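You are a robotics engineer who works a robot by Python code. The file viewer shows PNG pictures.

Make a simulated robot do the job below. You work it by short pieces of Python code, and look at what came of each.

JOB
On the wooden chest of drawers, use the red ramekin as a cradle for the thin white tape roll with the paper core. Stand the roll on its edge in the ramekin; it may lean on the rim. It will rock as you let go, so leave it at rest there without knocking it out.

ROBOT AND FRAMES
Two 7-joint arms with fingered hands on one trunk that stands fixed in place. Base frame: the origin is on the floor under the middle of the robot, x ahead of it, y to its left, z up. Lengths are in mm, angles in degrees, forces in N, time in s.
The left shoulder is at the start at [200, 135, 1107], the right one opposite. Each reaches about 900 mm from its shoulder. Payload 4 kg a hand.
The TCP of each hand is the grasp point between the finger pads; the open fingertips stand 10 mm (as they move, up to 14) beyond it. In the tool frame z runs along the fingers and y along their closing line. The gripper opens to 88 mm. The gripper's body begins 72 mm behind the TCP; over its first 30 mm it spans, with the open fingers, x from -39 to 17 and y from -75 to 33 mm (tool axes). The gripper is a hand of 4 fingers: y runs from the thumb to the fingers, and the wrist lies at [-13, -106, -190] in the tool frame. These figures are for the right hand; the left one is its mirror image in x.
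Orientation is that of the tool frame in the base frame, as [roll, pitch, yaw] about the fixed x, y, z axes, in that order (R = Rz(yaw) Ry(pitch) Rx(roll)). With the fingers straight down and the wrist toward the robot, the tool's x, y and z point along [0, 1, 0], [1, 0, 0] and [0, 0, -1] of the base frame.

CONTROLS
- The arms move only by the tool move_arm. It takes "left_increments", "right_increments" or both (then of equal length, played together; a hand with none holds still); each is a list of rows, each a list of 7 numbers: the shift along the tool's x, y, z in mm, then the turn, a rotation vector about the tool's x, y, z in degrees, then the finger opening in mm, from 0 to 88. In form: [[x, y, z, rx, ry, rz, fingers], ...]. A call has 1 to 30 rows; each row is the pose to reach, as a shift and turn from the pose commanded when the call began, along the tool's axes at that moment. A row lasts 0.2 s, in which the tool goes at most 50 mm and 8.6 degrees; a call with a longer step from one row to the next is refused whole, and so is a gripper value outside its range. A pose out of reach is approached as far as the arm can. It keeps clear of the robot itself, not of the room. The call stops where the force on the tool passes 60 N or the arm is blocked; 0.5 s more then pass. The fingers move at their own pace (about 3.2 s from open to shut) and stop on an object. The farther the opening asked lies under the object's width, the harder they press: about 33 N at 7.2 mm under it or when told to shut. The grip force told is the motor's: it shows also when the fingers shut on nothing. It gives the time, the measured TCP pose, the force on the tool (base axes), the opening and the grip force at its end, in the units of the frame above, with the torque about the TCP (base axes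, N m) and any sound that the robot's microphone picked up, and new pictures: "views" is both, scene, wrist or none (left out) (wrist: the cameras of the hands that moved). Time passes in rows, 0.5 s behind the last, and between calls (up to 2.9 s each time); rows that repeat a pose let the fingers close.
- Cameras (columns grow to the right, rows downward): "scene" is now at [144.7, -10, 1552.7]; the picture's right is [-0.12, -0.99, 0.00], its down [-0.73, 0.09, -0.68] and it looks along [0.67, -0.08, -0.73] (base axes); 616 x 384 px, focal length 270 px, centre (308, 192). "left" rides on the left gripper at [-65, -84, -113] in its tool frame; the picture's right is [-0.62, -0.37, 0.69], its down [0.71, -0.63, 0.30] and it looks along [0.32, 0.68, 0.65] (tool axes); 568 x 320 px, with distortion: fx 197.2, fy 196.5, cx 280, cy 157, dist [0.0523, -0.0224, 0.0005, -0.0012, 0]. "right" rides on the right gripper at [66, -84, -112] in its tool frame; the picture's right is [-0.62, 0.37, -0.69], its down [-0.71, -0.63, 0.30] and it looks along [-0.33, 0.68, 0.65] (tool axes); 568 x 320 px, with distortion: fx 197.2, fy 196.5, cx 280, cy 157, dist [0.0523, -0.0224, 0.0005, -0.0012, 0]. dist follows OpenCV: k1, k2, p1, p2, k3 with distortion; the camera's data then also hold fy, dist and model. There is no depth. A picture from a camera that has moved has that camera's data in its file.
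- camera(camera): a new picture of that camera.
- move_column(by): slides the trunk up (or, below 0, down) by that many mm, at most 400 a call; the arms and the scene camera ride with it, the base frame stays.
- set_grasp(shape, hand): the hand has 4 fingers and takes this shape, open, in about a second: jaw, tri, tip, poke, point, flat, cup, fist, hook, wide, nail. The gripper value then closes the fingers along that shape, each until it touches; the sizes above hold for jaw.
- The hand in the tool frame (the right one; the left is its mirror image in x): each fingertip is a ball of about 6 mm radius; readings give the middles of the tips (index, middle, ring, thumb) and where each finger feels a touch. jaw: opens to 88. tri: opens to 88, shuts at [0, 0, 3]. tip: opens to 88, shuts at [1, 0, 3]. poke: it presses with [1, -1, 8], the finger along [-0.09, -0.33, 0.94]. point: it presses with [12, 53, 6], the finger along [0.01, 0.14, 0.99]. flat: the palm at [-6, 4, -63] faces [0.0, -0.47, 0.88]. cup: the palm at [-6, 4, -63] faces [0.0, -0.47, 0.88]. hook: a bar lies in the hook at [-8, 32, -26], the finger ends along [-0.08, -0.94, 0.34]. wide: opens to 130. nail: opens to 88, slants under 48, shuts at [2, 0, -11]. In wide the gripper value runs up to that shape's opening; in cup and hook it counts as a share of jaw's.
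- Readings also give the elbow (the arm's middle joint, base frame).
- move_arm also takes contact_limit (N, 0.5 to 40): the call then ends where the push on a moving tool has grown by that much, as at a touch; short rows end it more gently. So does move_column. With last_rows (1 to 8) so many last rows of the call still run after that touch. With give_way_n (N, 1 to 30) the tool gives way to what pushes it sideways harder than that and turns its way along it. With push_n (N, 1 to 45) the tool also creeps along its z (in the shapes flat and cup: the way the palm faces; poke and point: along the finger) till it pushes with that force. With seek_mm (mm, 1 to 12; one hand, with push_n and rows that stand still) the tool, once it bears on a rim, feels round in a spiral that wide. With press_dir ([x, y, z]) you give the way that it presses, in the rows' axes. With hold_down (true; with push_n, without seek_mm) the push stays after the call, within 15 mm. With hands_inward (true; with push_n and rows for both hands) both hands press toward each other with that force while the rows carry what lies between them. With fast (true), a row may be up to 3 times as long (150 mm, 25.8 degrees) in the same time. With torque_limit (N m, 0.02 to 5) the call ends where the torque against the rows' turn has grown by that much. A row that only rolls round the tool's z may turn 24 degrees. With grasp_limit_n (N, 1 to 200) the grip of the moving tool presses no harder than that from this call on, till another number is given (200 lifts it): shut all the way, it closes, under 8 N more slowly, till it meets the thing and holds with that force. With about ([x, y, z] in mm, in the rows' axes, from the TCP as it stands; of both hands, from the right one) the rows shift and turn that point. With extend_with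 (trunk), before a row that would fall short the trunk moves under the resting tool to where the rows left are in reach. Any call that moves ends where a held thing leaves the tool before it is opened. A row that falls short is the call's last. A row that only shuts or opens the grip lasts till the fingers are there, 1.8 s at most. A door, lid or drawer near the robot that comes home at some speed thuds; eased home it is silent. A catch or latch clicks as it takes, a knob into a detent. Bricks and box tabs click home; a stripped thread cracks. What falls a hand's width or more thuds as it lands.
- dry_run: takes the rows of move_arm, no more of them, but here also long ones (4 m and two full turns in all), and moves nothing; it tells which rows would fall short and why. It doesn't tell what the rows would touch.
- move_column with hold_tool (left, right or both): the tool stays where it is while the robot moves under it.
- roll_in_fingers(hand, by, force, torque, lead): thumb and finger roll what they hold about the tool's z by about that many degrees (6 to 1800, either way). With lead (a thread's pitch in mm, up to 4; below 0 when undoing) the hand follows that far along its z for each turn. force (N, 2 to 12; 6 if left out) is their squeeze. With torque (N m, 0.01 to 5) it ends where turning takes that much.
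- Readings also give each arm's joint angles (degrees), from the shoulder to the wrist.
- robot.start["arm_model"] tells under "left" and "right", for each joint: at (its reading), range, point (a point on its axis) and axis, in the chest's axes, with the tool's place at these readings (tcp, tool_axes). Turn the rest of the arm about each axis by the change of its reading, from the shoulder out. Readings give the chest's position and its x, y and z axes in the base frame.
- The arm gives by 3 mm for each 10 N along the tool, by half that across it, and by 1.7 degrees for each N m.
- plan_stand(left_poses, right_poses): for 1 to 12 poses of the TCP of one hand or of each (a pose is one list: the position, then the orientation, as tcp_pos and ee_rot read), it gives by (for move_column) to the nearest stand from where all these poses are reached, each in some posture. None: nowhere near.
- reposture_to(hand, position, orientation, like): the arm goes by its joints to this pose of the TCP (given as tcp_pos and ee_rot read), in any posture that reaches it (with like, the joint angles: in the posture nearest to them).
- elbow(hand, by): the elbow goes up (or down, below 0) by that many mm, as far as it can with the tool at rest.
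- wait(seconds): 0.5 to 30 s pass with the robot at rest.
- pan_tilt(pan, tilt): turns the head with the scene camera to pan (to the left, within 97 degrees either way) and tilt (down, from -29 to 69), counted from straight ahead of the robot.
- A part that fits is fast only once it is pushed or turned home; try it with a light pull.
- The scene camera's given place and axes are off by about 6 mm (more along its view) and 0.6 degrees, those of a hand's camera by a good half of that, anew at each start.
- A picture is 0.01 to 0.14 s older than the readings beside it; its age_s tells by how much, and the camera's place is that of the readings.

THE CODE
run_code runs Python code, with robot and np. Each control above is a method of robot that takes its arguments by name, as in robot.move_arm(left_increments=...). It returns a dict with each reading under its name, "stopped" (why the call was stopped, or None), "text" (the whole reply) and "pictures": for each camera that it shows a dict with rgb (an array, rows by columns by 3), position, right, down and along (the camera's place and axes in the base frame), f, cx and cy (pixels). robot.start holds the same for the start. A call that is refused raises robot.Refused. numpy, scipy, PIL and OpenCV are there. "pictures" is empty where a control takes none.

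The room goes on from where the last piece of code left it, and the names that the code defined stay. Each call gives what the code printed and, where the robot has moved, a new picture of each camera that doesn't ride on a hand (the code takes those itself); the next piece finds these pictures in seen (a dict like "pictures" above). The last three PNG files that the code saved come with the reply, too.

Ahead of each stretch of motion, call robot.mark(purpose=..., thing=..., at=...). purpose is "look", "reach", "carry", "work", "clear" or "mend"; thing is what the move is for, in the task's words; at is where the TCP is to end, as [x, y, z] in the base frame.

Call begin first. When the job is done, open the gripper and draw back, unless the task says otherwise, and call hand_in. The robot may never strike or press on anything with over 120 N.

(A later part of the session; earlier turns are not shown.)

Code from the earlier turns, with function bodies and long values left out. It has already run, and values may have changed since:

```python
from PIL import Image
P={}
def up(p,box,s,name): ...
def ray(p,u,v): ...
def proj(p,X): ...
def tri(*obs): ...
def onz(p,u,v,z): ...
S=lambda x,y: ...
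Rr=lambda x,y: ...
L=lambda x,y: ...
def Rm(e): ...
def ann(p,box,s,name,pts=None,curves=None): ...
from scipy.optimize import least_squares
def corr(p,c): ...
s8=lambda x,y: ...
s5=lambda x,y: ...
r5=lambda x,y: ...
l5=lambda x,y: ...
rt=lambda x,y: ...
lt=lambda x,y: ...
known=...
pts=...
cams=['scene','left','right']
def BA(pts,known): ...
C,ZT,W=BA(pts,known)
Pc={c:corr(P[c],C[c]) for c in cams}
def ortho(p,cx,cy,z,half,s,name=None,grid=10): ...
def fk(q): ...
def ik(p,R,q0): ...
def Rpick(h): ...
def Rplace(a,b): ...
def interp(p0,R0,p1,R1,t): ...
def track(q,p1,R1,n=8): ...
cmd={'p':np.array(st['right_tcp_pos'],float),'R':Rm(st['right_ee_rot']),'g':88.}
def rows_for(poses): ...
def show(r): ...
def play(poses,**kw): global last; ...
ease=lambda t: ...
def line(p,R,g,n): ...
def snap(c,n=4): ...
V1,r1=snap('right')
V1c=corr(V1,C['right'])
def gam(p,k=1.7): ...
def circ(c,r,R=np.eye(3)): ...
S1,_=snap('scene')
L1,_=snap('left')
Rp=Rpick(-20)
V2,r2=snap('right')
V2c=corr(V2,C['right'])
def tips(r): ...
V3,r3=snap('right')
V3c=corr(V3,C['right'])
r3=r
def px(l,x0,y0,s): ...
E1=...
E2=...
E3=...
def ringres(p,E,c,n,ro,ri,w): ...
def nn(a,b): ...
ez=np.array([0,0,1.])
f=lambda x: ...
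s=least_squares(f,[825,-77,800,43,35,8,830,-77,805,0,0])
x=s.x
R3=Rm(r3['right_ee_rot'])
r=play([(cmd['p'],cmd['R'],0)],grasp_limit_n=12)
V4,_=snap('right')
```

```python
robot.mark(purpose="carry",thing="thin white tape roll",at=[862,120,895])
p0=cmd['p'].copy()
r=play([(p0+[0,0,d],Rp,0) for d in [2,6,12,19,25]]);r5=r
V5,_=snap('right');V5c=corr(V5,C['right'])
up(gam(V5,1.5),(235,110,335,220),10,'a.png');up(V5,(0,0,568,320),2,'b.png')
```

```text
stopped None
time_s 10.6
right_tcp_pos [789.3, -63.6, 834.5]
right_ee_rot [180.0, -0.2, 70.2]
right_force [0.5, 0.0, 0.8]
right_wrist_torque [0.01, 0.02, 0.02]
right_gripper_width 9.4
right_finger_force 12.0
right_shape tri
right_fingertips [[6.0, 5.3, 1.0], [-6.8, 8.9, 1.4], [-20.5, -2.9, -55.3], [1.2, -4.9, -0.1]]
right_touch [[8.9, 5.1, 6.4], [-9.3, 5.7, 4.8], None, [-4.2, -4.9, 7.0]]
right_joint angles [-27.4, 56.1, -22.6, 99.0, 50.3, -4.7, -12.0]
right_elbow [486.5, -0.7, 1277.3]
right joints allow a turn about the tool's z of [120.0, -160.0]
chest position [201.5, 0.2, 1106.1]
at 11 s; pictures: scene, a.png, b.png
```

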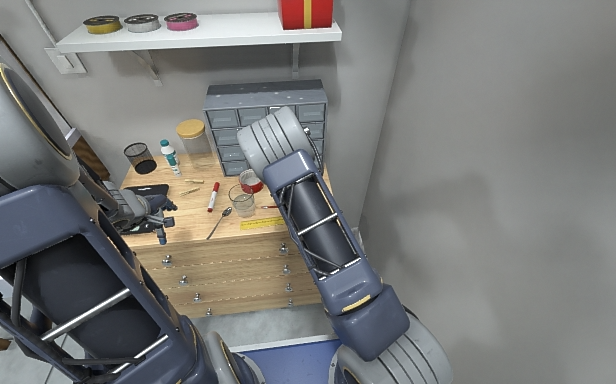

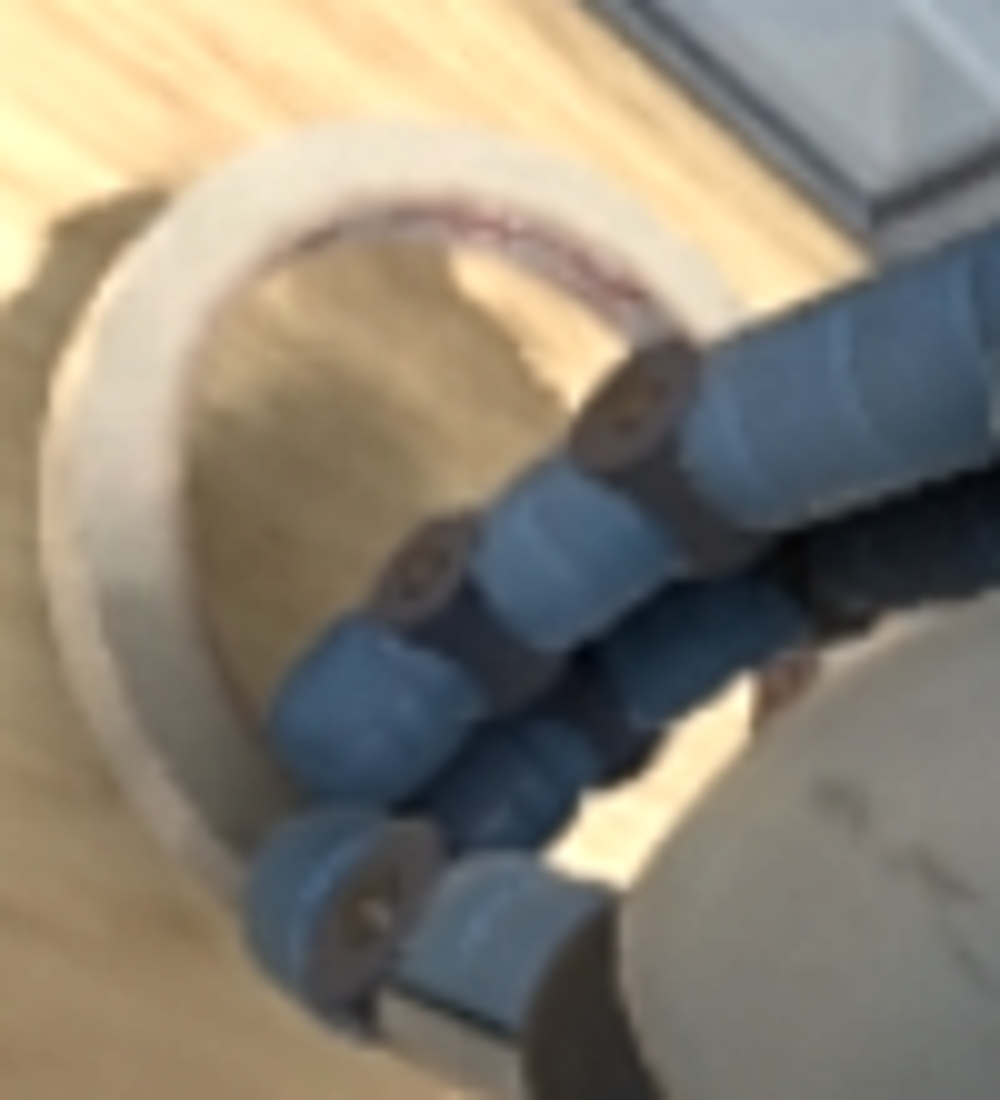

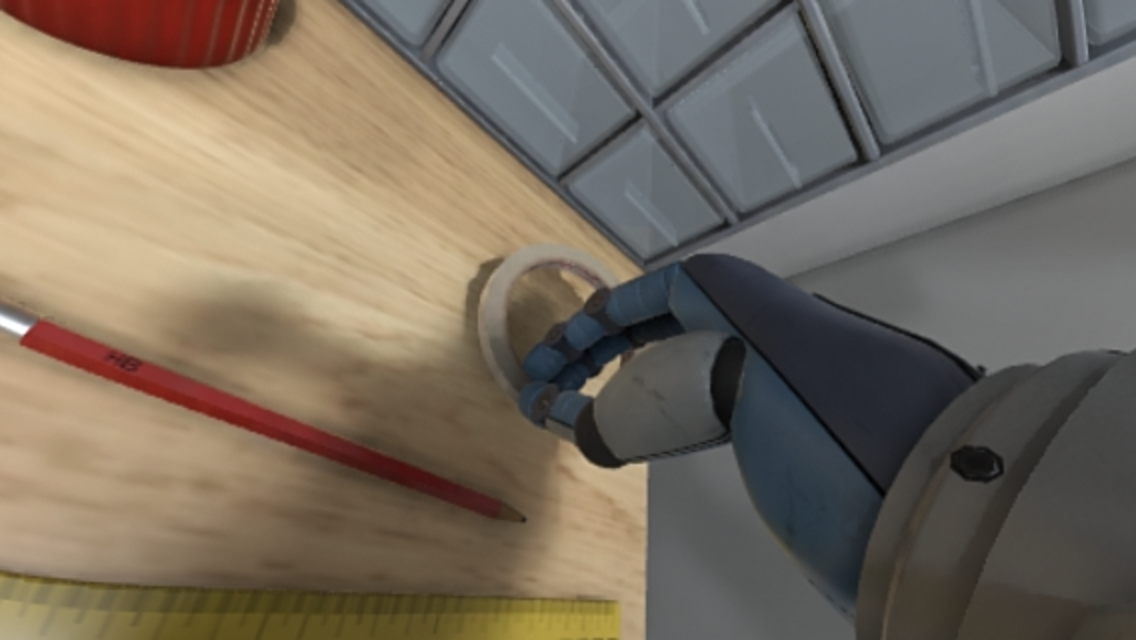

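```python
E5=dict(it=px([(182,480),(200,345),(270,260),(400,205),(520,220),(630,285),(690,340),(200,620),(245,720),(820,665)],235,110,10),
 ot=px([(76,450),(110,290),(200,185),(380,117),(520,140),(640,215),(730,305),(95,590),(150,735),(215,835)],235,110,10),
 ob=px([(38,520),(50,390),(65,680),(130,815),(210,895)],235,110,10),ib=px([(420,240),(500,262),(570,300),(625,350)],235,110,10))
def fitring(p,E,r,c0=[0,41,6],ring=(42.8,33.9,7.5)):
    R=Rm(r['right_ee_rot']);t=np.array(r['right_tcp_pos'])
    f=lambda x:np.array(ringres(p,E,t+R@x[:3],-R@nn(*x[3:]),*ring))
    s=least_squares(f,list(c0)+[0,0]);x=s.x
    print('tool c',x[:3].round(1),'n',nn(*x[3:]).round(3),'base',(t+R@x[:3]).round(1),(R@nn(*x[3:])).round(3),s.fun.std().round(2))
    return x[:3],nn(*x[3:])
for k in [1,.98]:
    rg=np.array((42.8,33.9,7.5))*k
    fitring(V3c,E3,r3,ring=rg);fitring(V5c,E5,r5,ring=rg)
up(gam(V5,2),(235,160,315,240),12,'a.png')
```

```text
tool c [-1.4 38.6  6.3] n [-0.008 -0.017  1.   ] base [826.6 -78.4 802.8] [-0.017  0.002 -1.   ] 0.45
tool c [ 1.1 33.2  4.4] n [-0.172  0.08   0.982] base [820.9 -73.8 830.1] [ 0.018 -0.185 -0.983] 0.39
tool c [-0.  36.1  3.9] n [-0.008 -0.017  1.   ] base [824.7 -76.2 805.2] [-0.017  0.002 -1.   ] 0.44
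tool c [ 2.4 30.8  2. ] n [-0.172  0.08   0.982] base [819.1 -71.8 832.5] [ 0.018 -0.185 -0.983] 0.38
at 11 s; pictures: a.png
```

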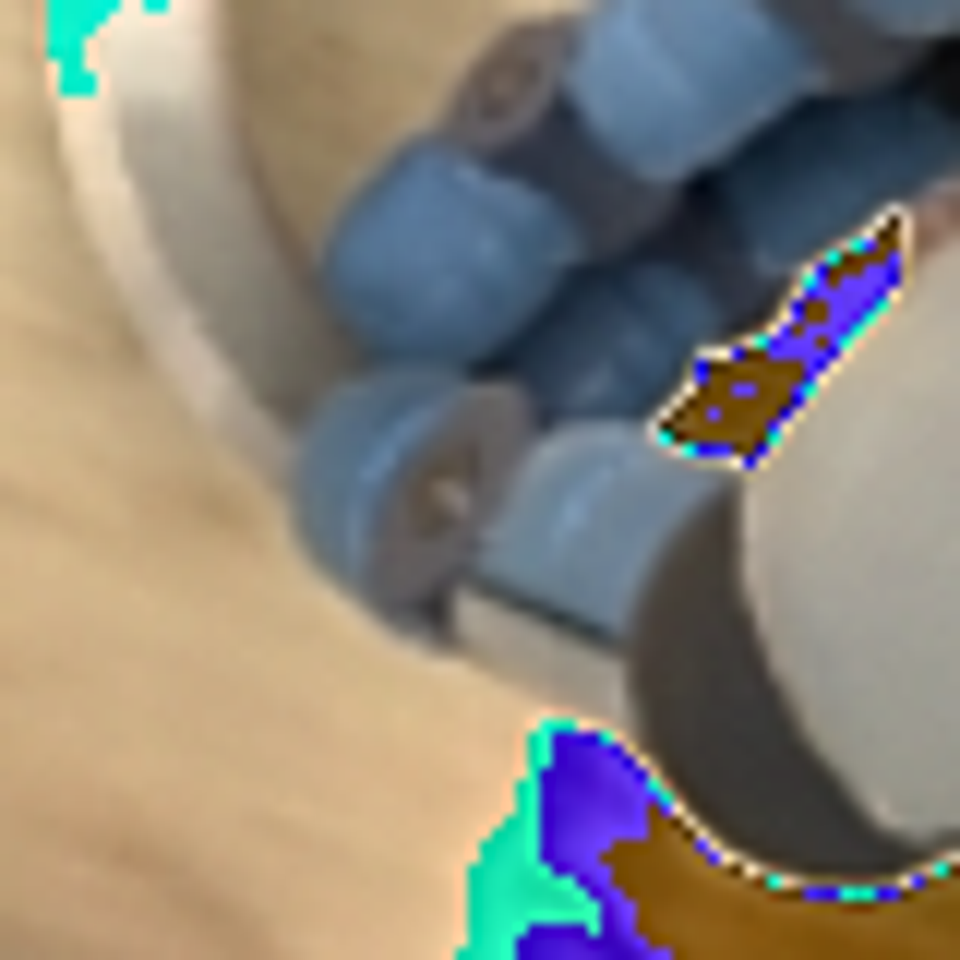

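```python
def gam(p,k=1.7): q=dict(p);q['rgb']=np.clip(p['rgb']*float(k),0,255).astype(np.uint8);return q
robot.mark(purpose="mend",thing="thin white tape roll",at=[790,-64,813.5])
p0=cmd['p'].copy();at=lambda z:np.array([p0[0],p0[1],z])
r=play([(at(z),Rp,0) for z in [830,824,818,814.5,813]]+[(at(813),Rp,30),(at(816),Rp,30),(at(822),Rp,30),(at(826),Rp,30)])
if not r['stopped']:
    r=robot.set_grasp(shape="nail",hand="right");show(r);cmd['g']=88
r6=r;V6,_=snap('right');V6c=corr(V6,C['right'])
up(gam(V6,1.3),(205,110,325,230),9,'a.png');up(V6,(0,0,568,320),2,'b.png');ortho(gam(V6c,1.3),824,-76,806.5,60,8,'c.png')
```

```text
stopped None
time_s 13.4
right_tcp_pos [788.3, -64.2, 826.0]
right_ee_rot [180.0, -0.2, 70.2]
right_force [-0.2, -0.1, 0.6]
right_wrist_torque [-0.04, -0.02, 0.04]
right_gripper_width 31.0
right_finger_force 0.0
right_shape tri
right_fingertips [[7.3, 21.0, 3.7], [-7.5, 20.8, 3.2], [-21.2, -6.8, -47.2], [0.2, -22.2, 1.6]]
right_joint angles [-26.5, 56.9, -21.4, 98.6, 49.7, -5.8, -11.7]
right_elbow [495.4, -5.8, 1276.8]
right joints allow a turn about the tool's z of [120.0, -160.0]
chest position [201.5, 0.2, 1106.1]
stopped None
time_s 14.3
right_tcp_pos [788.3, -63.9, 826.1]
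right_ee_rot [180.0, -0.2, 70.2]
right_force [-0.1, -0.4, 0.0]
right_wrist_torque [0.01, 0.0, -0.04]
right_gripper_width 76.0
right_finger_force 0.0
right_shape nail
right_fingertips [[1.2, 49.4, 1.6], [-7.8, -3.2, -37.2], [-21.2, -6.8, -47.2], [-0.1, -48.5, 1.6]]
right_joint angles [-26.5, 56.9, -21.5, 98.6, 49.8, -5.7, -11.7]
right_elbow [495.4, -5.8, 1276.8]
chest position [201.5, 0.2, 1106.2]
at 15 s; pictures: scene, a.png, b.png, c.png
```

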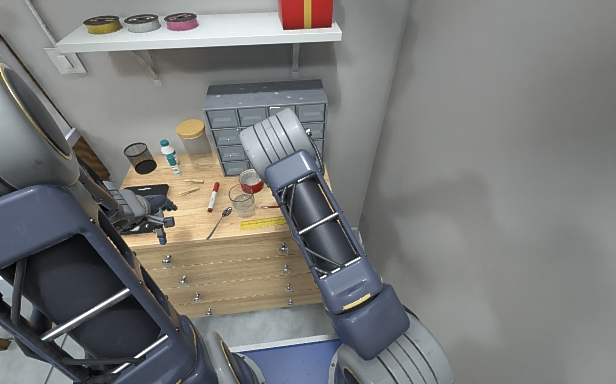

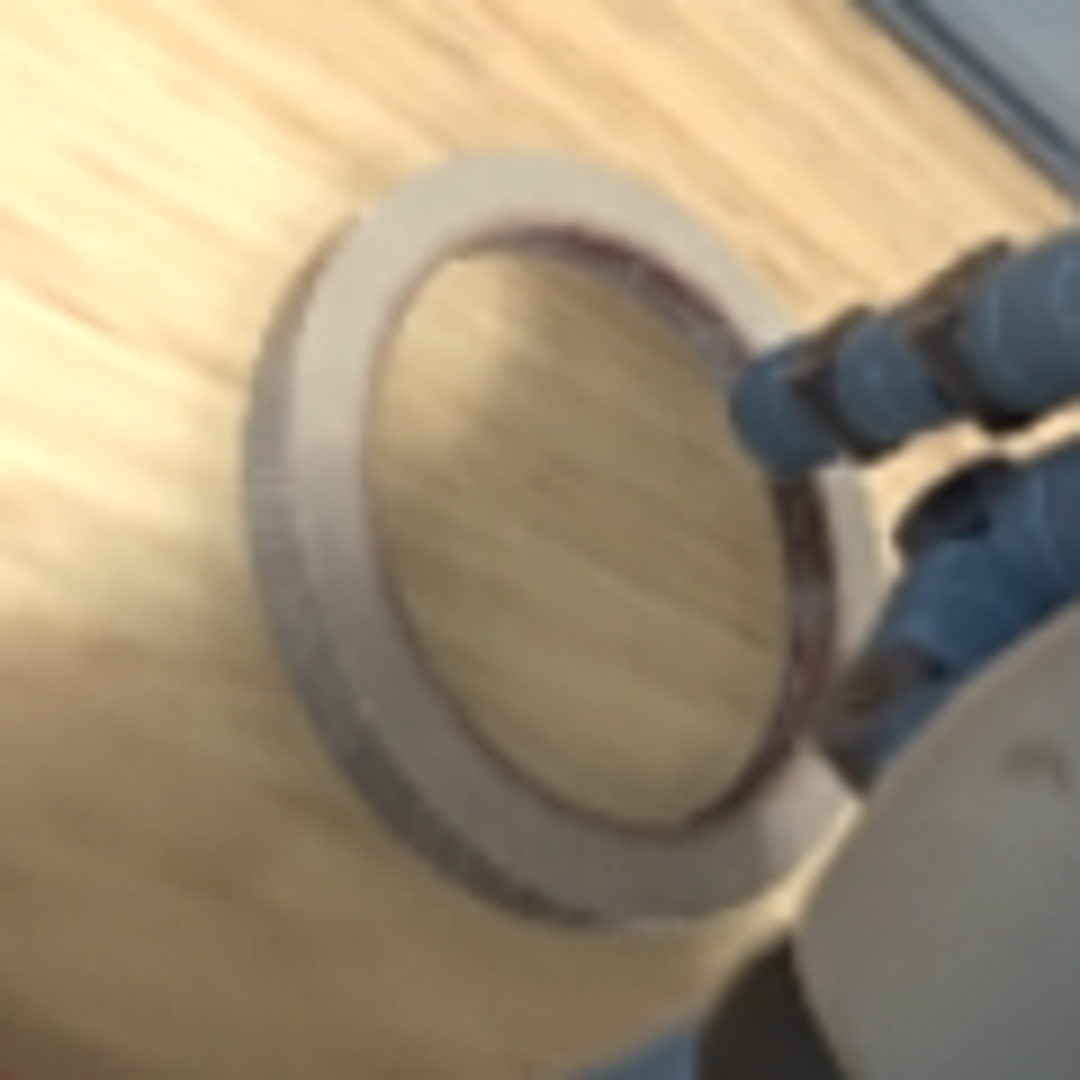

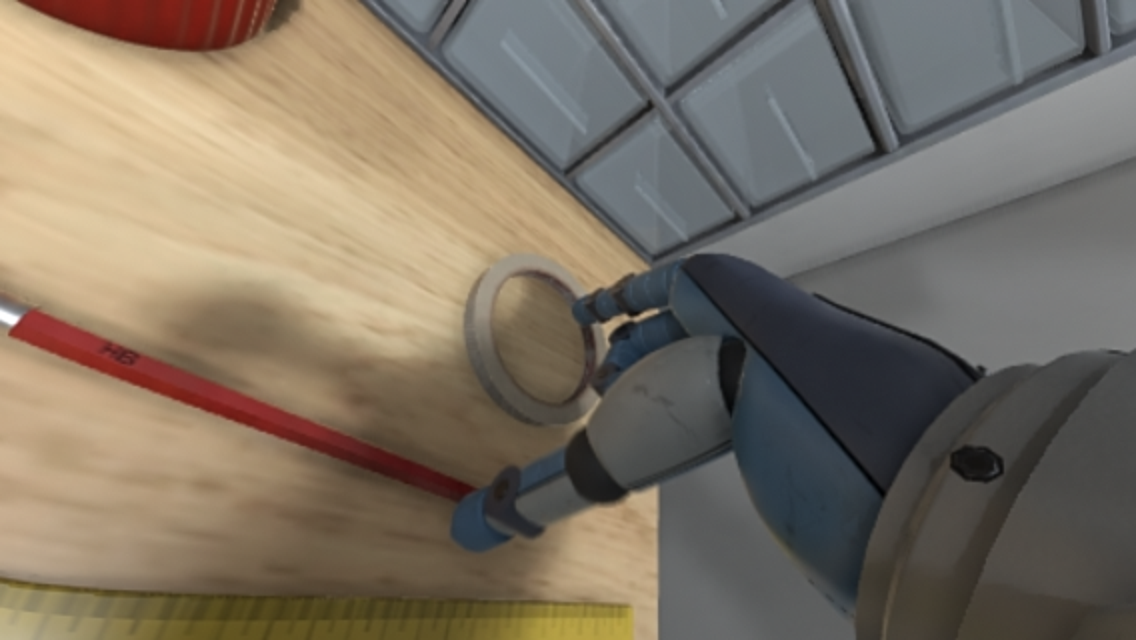

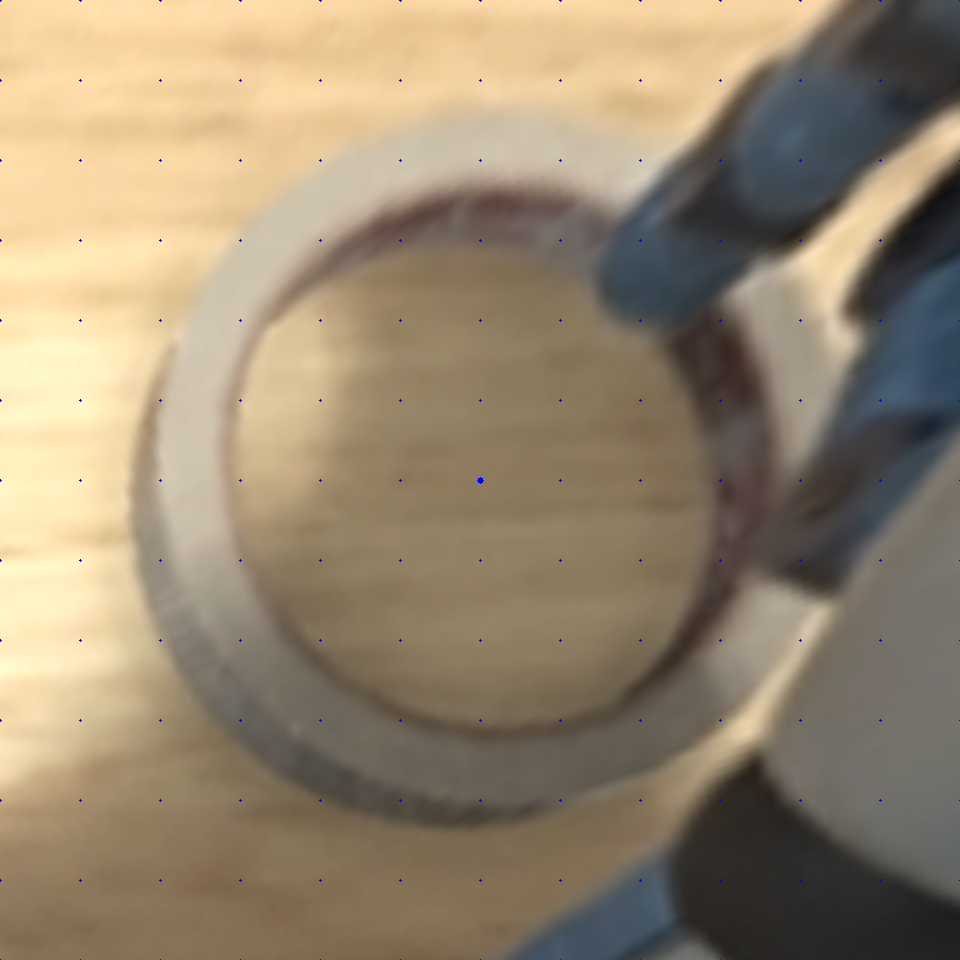

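```python
G=np.array([791.5,-66.7,0]);at=lambda z:np.array([G[0],G[1],z])
robot.mark(purpose="reach",thing="thin white tape roll",at=[791.5,-66.7,800])
path=[(cmd['p']+(at(813)-cmd['p'])*t**2,Rp,24) for t in np.linspace(0,1,13)[1:]]
r=play(path);r7=r;print(tips(r).round(1))
V7,_=snap('right');V7c=corr(V7,C['right'])
ann(gam(V7c,1.4),(215,110,335,240),8,'a.png',pts=list(tips(r)[[0,3]])+[[t[0],t[1],806.5] for t in tips(r)[[0,3]]])
```

```text
stopped None
time_s 18.9
right_tcp_pos [790.4, -66.0, 814.2]
right_ee_rot [179.9, -0.2, 70.2]
right_force [0.2, -0.4, 0.1]
right_wrist_torque [0.0, -0.01, -0.02]
right_gripper_width 25.4
right_finger_force 0.2
right_shape nail
right_fingertips [[2.4, 18.1, -10.9], [-6.8, -3.2, -39.1], [-21.2, -6.8, -47.2], [1.1, -18.4, -11.1]]
right_joint angles [-24.8, 58.2, -19.5, 97.9, 48.8, -7.3, -11.4]
right_elbow [500.3, -10.1, 1268.2]
right joints allow a turn about the tool's z of [110.0, -150.0]
chest position [201.5, 0.2, 1106.2]
[[808.2 -69.9 825.1]
 [785.  -71.4 853.3]
 [776.7 -83.8 861.3]
 [773.4 -58.8 825.3]]
at 19 s; pictures: scene, a.png
```

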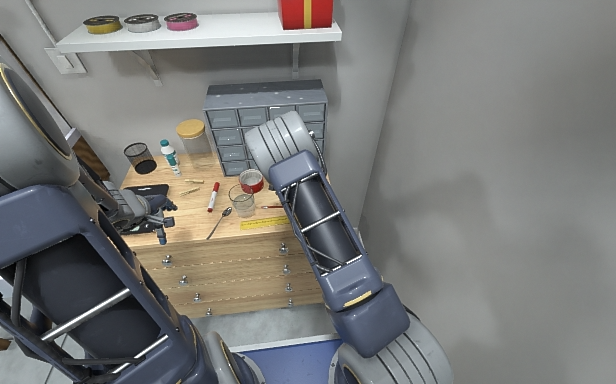

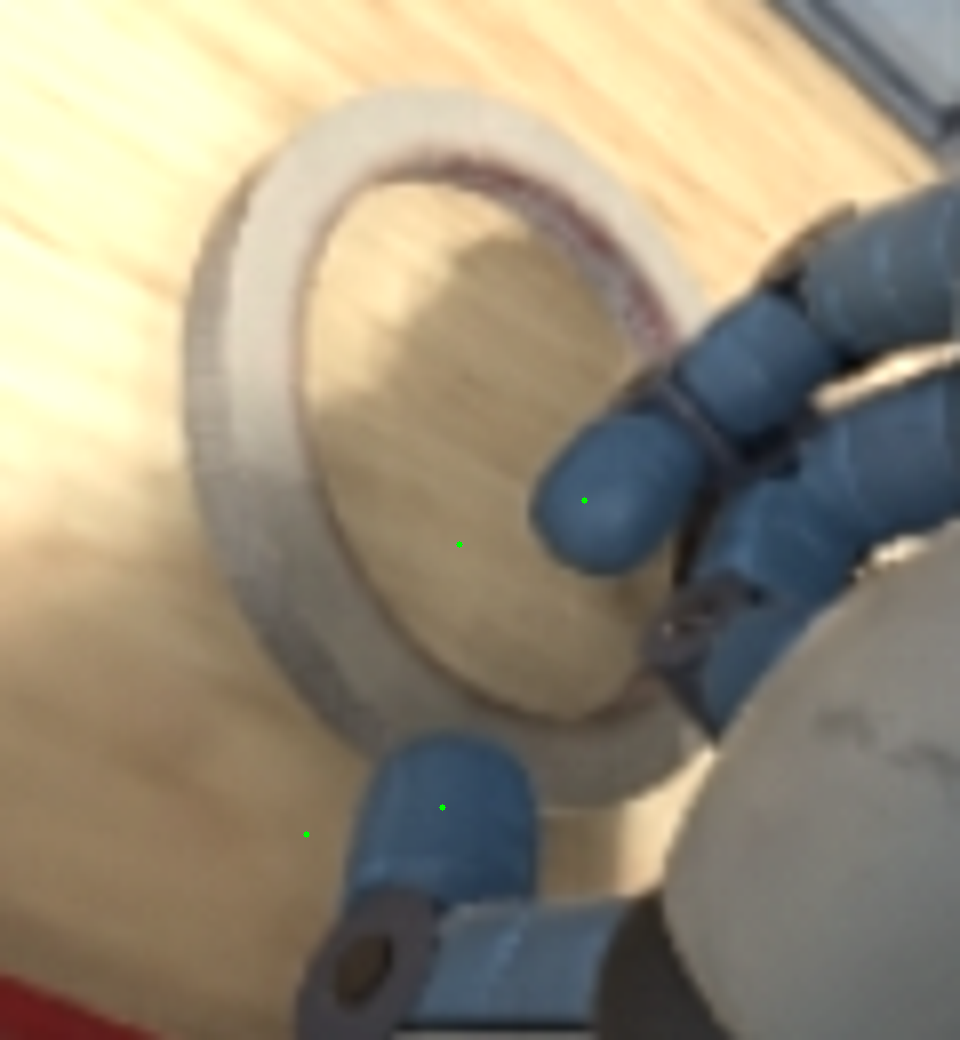

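```python
Rp=Rpick(-28);G=np.array([828.3,-79,0])-38.4*Rp[:,1]-1.7*Rp[:,0];print(G)
at=lambda z:np.array([G[0],G[1],z])
robot.mark(purpose="reach",thing="thin white tape roll",at=[float(G[0]),float(G[1]),794.5])
r=play(line(at(797.5),Rp,21,6),grasp_limit_n=6)
if not r['stopped'] and 'right_touch' not in r:
    r=play([(cmd['p'],Rp,21)]*4,push_n=3)
print(r['text'].split('head pan')[1]);r8=r;print(tips(r).round(1))
V8,_=snap('right');V8c=corr(V8,C['right'])
up(gam(V8,1.4),(205,110,335,260),7,'a.png')
```

```text
[793.59671078 -62.4733029    0.        ]
stopped None
time_s 20.4
right_tcp_pos [792.4, -64.0, 799.2]
right_ee_rot [-180.0, -0.1, 62.0]
right_force [0.1, -0.4, -0.3]
right_wrist_torque [0.01, -0.02, -0.01]
right_gripper_width 20.9
right_finger_force 0.0
right_shape nail
right_fingertips [[1.5, 16.2, -10.3], [-6.4, -2.7, -39.9], [-21.5, -6.2, -46.2], [1.4, -16.9, -10.8]]
right_joint angles [-36.0, 65.4, -33.8, 94.6, 60.1, 1.1, -5.0]
right_elbow [487.6, 46.3, 1229.5]
right joints allow a turn about the tool's z of [100.0, -160.0]
chest position [201.5, 0.2, 1106.2]
stopped None
time_s 21.5
right_tcp_pos [793.5, -62.7, 795.5]
right_ee_rot [180.0, -0.1, 62.1]
right_force [0.3, 0.0, 2.9]
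right_mean force [0.0, -0.04, 0.68]
right_wrist_torque [0.02, -0.02, 0.05]
right_gripper_width 20.9
right_finger_force 0.1
right_shape nail
right_fingertips [[1.6, 15.8, -10.9], [-6.4, -2.7, -39.9], [-21.5, -6.2, -46.2], [1.4, -16.9, -10.8]]
right_touch [[5.4, 12.7, -5.2], None, None, [-1.1, -13.5, -5.8]]
right_joint angles [-35.6, 65.9, -33.4, 94.1, 60.1, 0.7, -4.9]
right_elbow [489.6, 44.4, 1226.0]
right joints allow a turn about the tool's z of [100.0, -160.0]
chest position [201.4, 0.3, 1106.3]
, tilt: [-6.9, 47.2]
[[808.2 -68.7 806.4]
 [788.1 -67.2 835.4]
 [777.9 -78.9 841.7]
 [779.2 -53.6 806.3]]
at 21 s; pictures: scene, a.png
```

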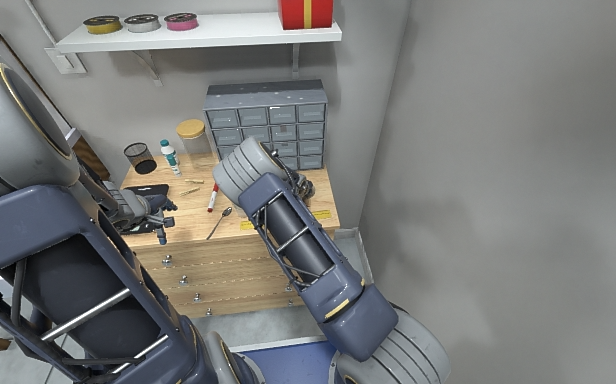

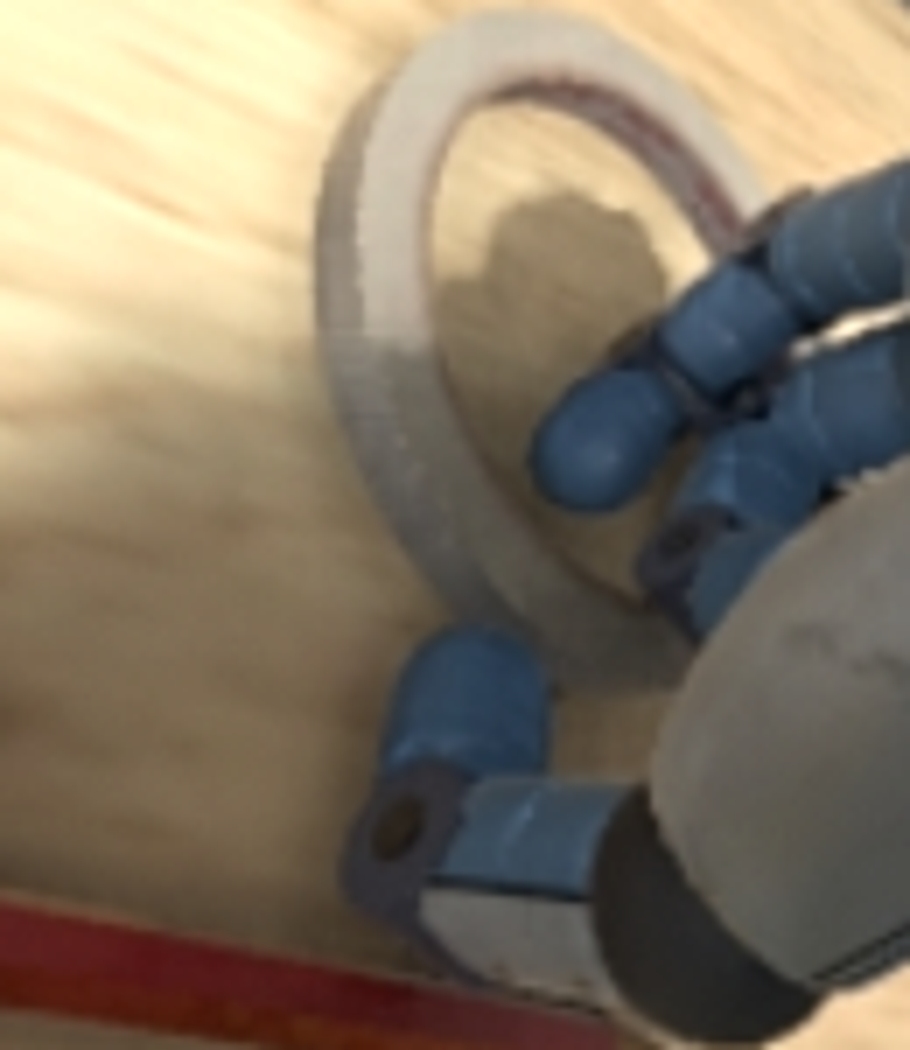

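```python
def sync(r): cmd.update(p=np.array(r['right_tcp_pos'],float),R=Rm(r['right_ee_rot']))
r=robot.move_arm(right_increments=[[0,0,0,0,0,0,0]]*5,grasp_limit_n=6,push_n=3);show(r);sync(r);cmd['g']=0
r9=r;V9,_=snap('right');V9c=corr(V9,C['right'])
up(gam(V9,1.4),(205,100,335,260),7,'a.png')
```

```text
stopped None
time_s 23.5
right_tcp_pos [793.3, -62.2, 795.3]
right_ee_rot [180.0, -0.1, 62.2]
right_force [1.1, 0.9, 3.1]
right_mean force [0.51, 0.45, 3.05]
right_wrist_torque [0.0, -0.06, -0.01]
right_gripper_width 6.6
right_finger_force 6.2
right_shape nail
right_fingertips [[3.5, 6.4, -10.8], [-7.0, -2.5, -48.0], [-21.0, -5.7, -52.5], [2.4, -12.1, -11.5]]
right_touch [[1.2, 4.8, -6.7], None, None, [1.1, -7.2, -12.6]]
right_joint angles [-35.6, 65.8, -33.1, 94.2, 60.0, 0.4, -5.0]
right_elbow [488.7, 47.6, 1223.8]
right joints allow a turn about the tool's z of [100.0, -160.0]
chest position [201.4, 0.3, 1106.2]
at 24 s; pictures: scene, a.png
```

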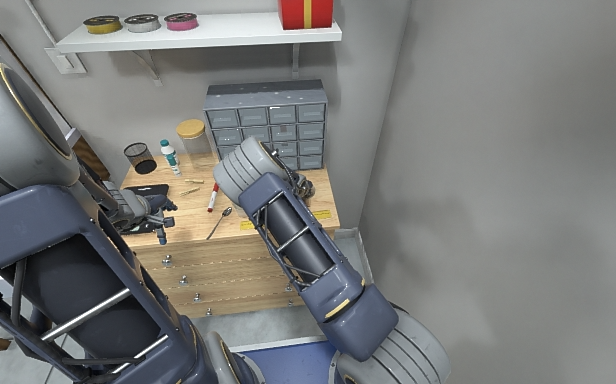

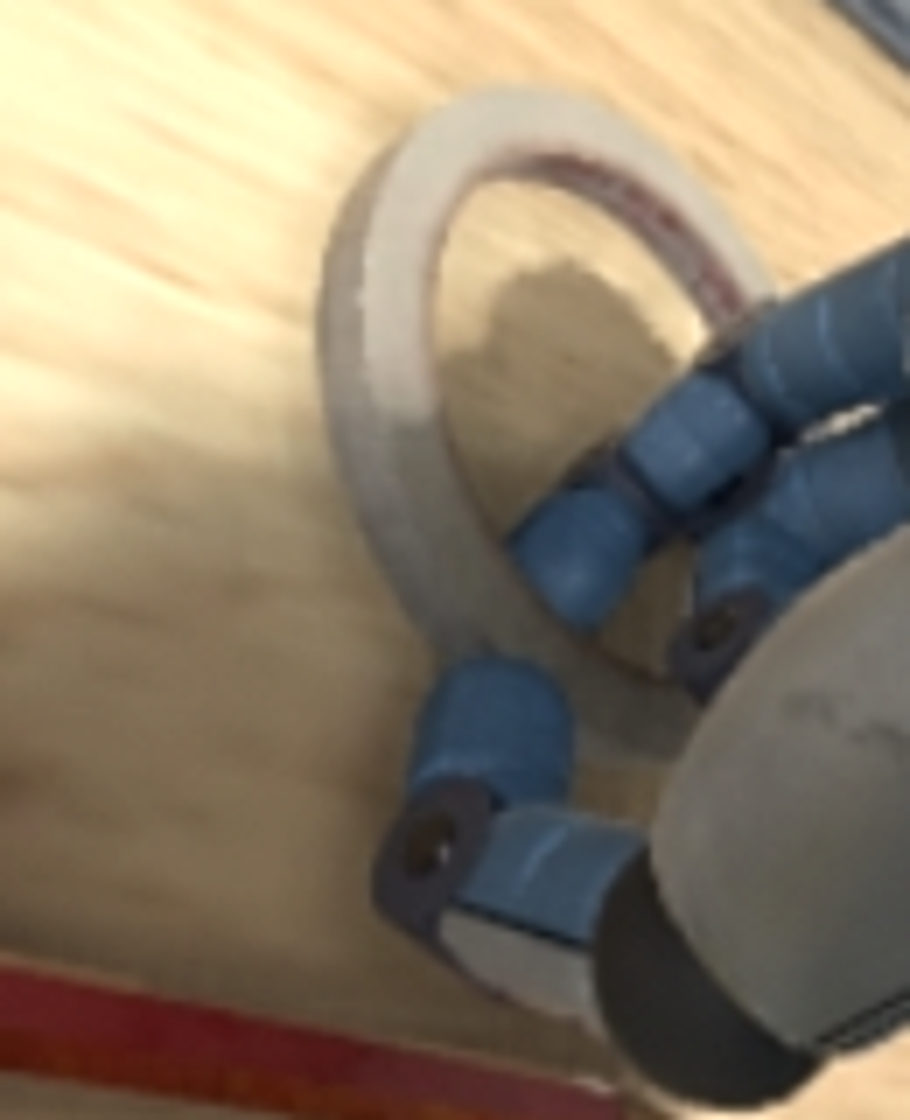

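```python
robot.mark(purpose="carry",thing="thin white tape roll",at=[875,125,895])
p0=cmd['p'].copy();Rp=cmd['R'].copy()
r=play([(p0+[0,0,d],Rp,0) for d in [3,9,17,25,33]]);r10=r
V10,_=snap('right');V10c=corr(V10,C['right'])
up(gam(V10,1.4),(235,100,345,230),9,'a.png');up(V10,(0,0,568,320),2,'b.png')
```

```text
stopped None
time_s 25.0
right_tcp_pos [791.9, -62.5, 825.9]
right_ee_rot [-179.9, 0.0, 62.2]
right_force [0.6, -0.4, 0.1]
right_wrist_torque [0.01, 0.02, 0.02]
right_gripper_width 4.9
right_finger_force 6.0
right_shape nail
right_fingertips [[3.4, 6.8, -9.8], [-8.2, -1.9, -48.6], [-20.8, -4.7, -54.5], [1.9, -11.2, -13.0]]
right_touch [[1.9, 2.9, -8.6], None, None, [1.5, -6.8, -10.0]]
right_joint angles [-38.6, 63.3, -37.8, 95.9, 59.4, 4.6, -4.0]
right_elbow [474.5, 55.7, 1243.4]
right joints allow a turn about the tool's z of [110.0, -160.0]
chest position [201.5, 0.3, 1106.1]
at 25 s; pictures: scene, a.png, b.png
```

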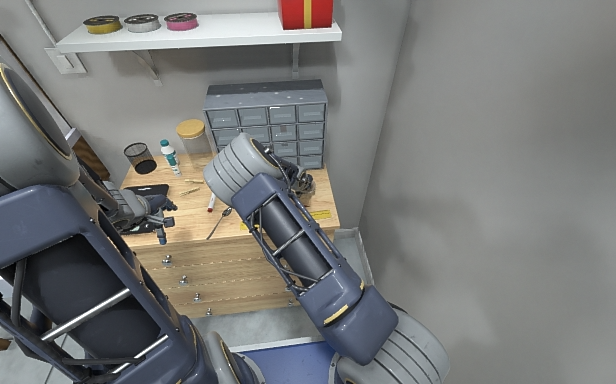

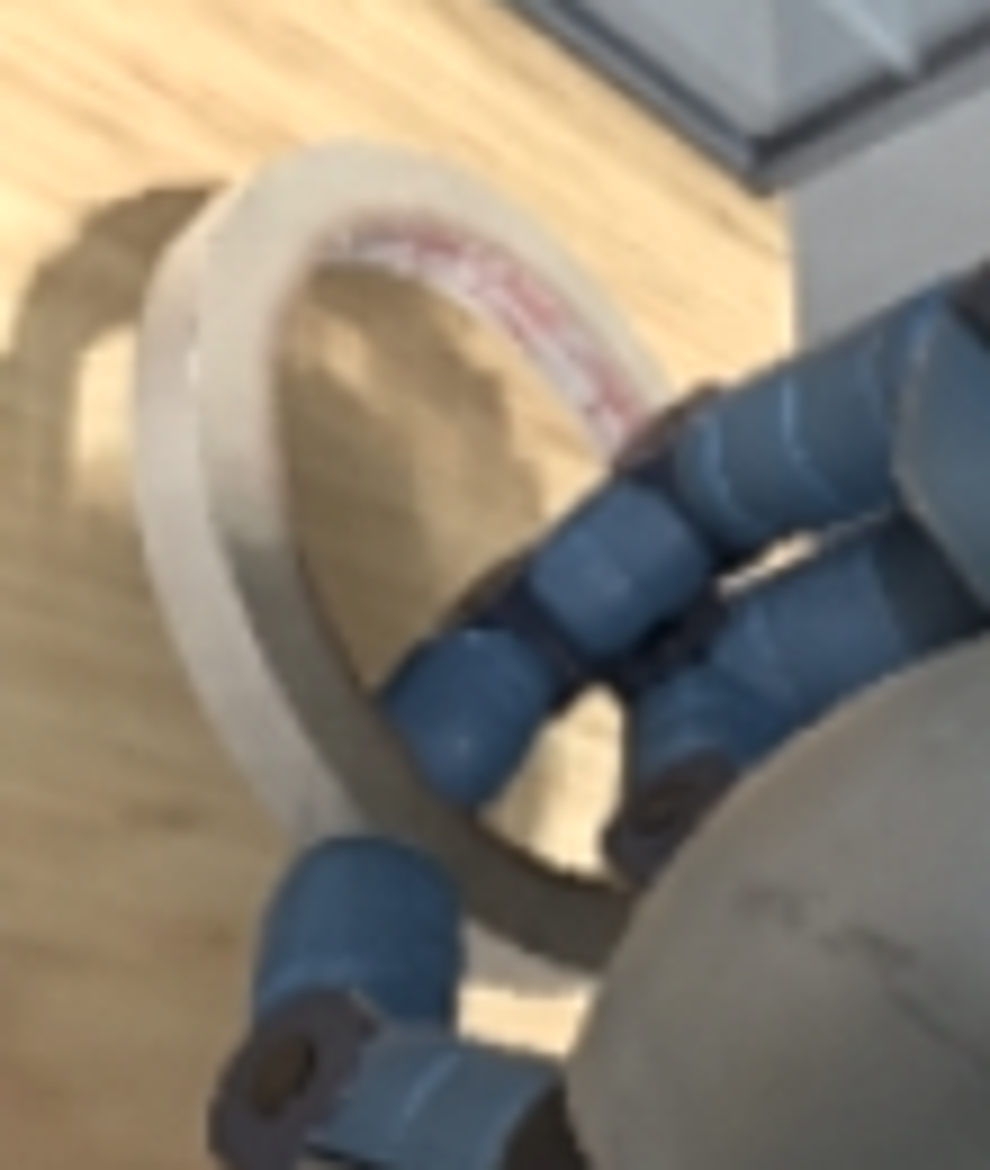

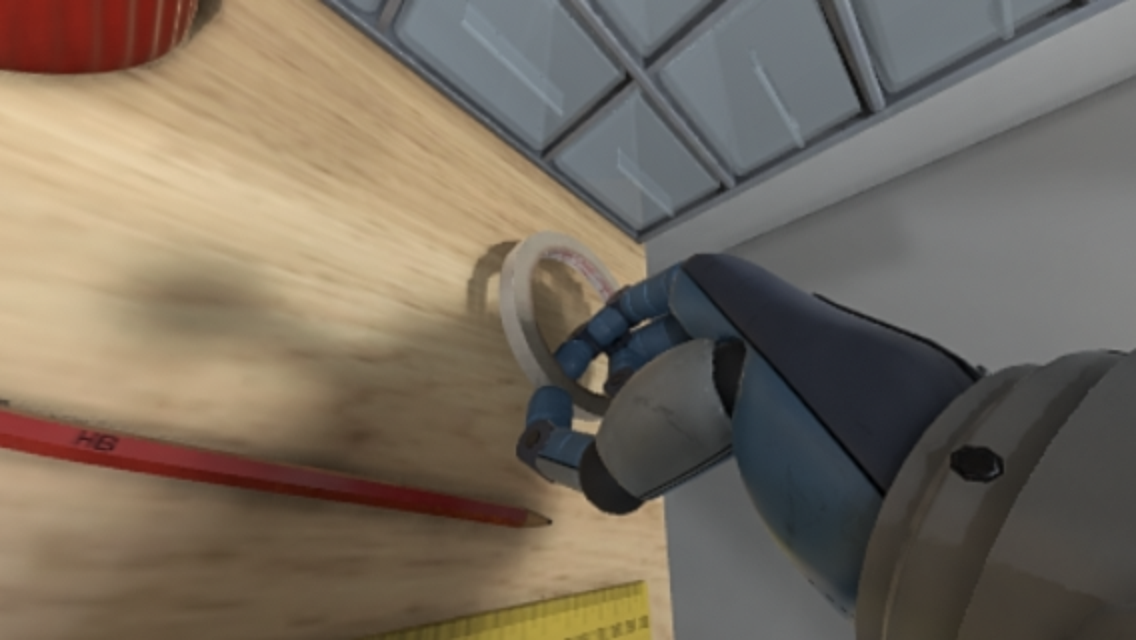

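```python
E10=dict(it=px([(277,420),(282,320),(325,245),(400,220),(490,255),(580,335),(645,420),(295,550),(335,650),(390,730),(460,810),(540,868),(610,888)],235,100,9),
 ot=px([(195,380),(215,235),(270,165),(350,138),(440,158),(540,228),(620,320),(670,390),(215,530),(265,675),(345,800),(480,930),(570,970)],235,100,9),
 ob=px([(134,440),(142,310),(150,570),(200,700),(270,810),(520,992)],235,100,9),ib=px([(370,265),(450,298),(530,365),(600,450)],235,100,9))
o2=lambda V,x,y:('right',V,x/2-.5,y/2-.5)
pts2={k:(v[0],list(v[1])) for k,v in pts.items() if k not in('tape','ram')}
pts2['ptip'][1].extend([('right',V2,120+755/5-.5,90+833/5-.5),o2(V3,569,525),o2(V5,526,520),o2(V10,552,522)])
pts2['cabR'][1].extend([o2(V3,673,257),o2(V5,645,269),o2(V6,651,264),('right',V10,235+762/9-.5,100+197/9-.5)])
pts2['rBR'][1].extend([o2(V3,665,616),o2(V5,617,602),o2(V6,631,605),o2(V10,644,579)])
known2=known+[(tips(r7)[0],('right',V7,215+595/8-.5,110+512/8-.5),1),(tips(r3)[0],('right',V3,235+405/10-.5,110+668/10-.5),1),(tips(r3)[1],('right',V3,235+505/10-.5,110+782/10-.5),1),(tips(r8)[0],('right',V8,205+586/7-.5,110+457/7-.5),1)]
def BA2(pts,known,zt=800.7):
    names=list(pts)
    x0=np.concatenate([np.concatenate([C[c] for c in cams]),[zt]]+[W[n] for n in names])
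    def res(x):
        Cc={c:x[6*i:6*i+6] for i,c in enumerate(cams)};r=[(x[18]-zt)/.7]
        r+=list(Cc['scene']/np.array([4,4,7,.5,.5,.5]));r+=list(Cc['left']/np.array([2.5,2.5,4,.3,.3,.3]));r+=list(Cc['right']/np.array([2.5,2.5,4,.3,.3,.3]))
        for X,(c,p,u,v),s in known: r+=list((proj(corr(p,Cc[c]),X)[0]-[u,v])/s)
        for i,n in enumerate(names):
            X=x[19+3*i:22+3*i]
            if pts[n][0] is not None: r.append((X[2]-x[18]-pts[n][0])/.7)
            for c,p,u,v in pts[n][1]: r+=list((proj(corr(p,Cc[c]),X)[0]-[u,v])/.6)
        return np.array(r)
    s=least_squares(res,x0,loss='soft_l1');x=s.x
    Cc={c:x[6*i:6*i+6] for i,c in enumerate(cams)};print({c:Cc[c].round(2) for c in Cc},x[18],s.cost)
    Ww={n:x[19+3*i:22+3*i] for i,n in enumerate(names)};print({n:v.round(1).tolist() for n,v in Ww.items()})
    return Cc,Ww
C,W2=BA2(pts2,known2)
Pc={c:corr(P[c],C[c]) for c in cams};cr=lambda V:corr(V,C['right'])
f=lambda x:np.array(ringres(cr(V1),E1,np.array([x[0],x[1],800.7+x[4]/2]),ez,*x[2:5])+ringres(cr(V2),E2,np.array([x[5],x[6],800.7+x[4]/2]),ez,*x[2:5]))
s=least_squares(f,[825,-77,43,35,8,825,-77]);print(s.x.round(1),s.fun.std());RING=s.x[2:5]
rc,rn=fitring(cr(V10),E10,r10,c0=[0,36,-8],ring=RING)
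Image.fromarray(np.vstack([np.hstack([ortho(p,874,116,847,60,5) for p in row]) for row in [[corr(S1,C['scene']),corr(L1,C['left'])],[Pc['right'],cr(V1)]]])).save('a.png')
```

```text
{'scene': array([-0.41,  5.82,  1.05, -0.45, -0.06, -0.05]), 'left': array([-1.47,  1.14,  9.86,  0.2 ,  0.  , -0.51]), 'right': array([-1.26,  0.26, -2.15,  0.22, -0.02, -0.3 ])} 800.5942470160338 31.24813344793689
{'rFL': [675.7, 152.9, 801.4], 'rBL': [708.8, 154.7, 801.5], 'rFR': [690.8, -155.4, 801.6], 'rBR': [723.7, -153.8, 801.4], 'eraser': [763.1, 86.4, 804.0], 'ptip': [746.6, -88.1, 804.2], 'corner': [653.3, -175.2, 800.6], 'cabL': [939.8, 228.5, 800.6], 'cabR': [936.5, -166.8, 800.9], 'spoon': [649.5, 257.4, 805.0], 'mark': [765.1, 261.8, 809.8], 'knob1': [639.2, 19.6, 705.3], 'cabTR': [944.9, -170.5, 1091.6]}
[820.9 -72.5  42.7  33.9   7.6 821.3 -71.1] 0.690748918348034
tool c [ 3.4 35.  -4.6] n [-0.006 -0.111  0.994] base [824.5 -75.8 830.4] [-0.102  0.047 -0.994] 0.44
at 25 s; pictures: a.png
```

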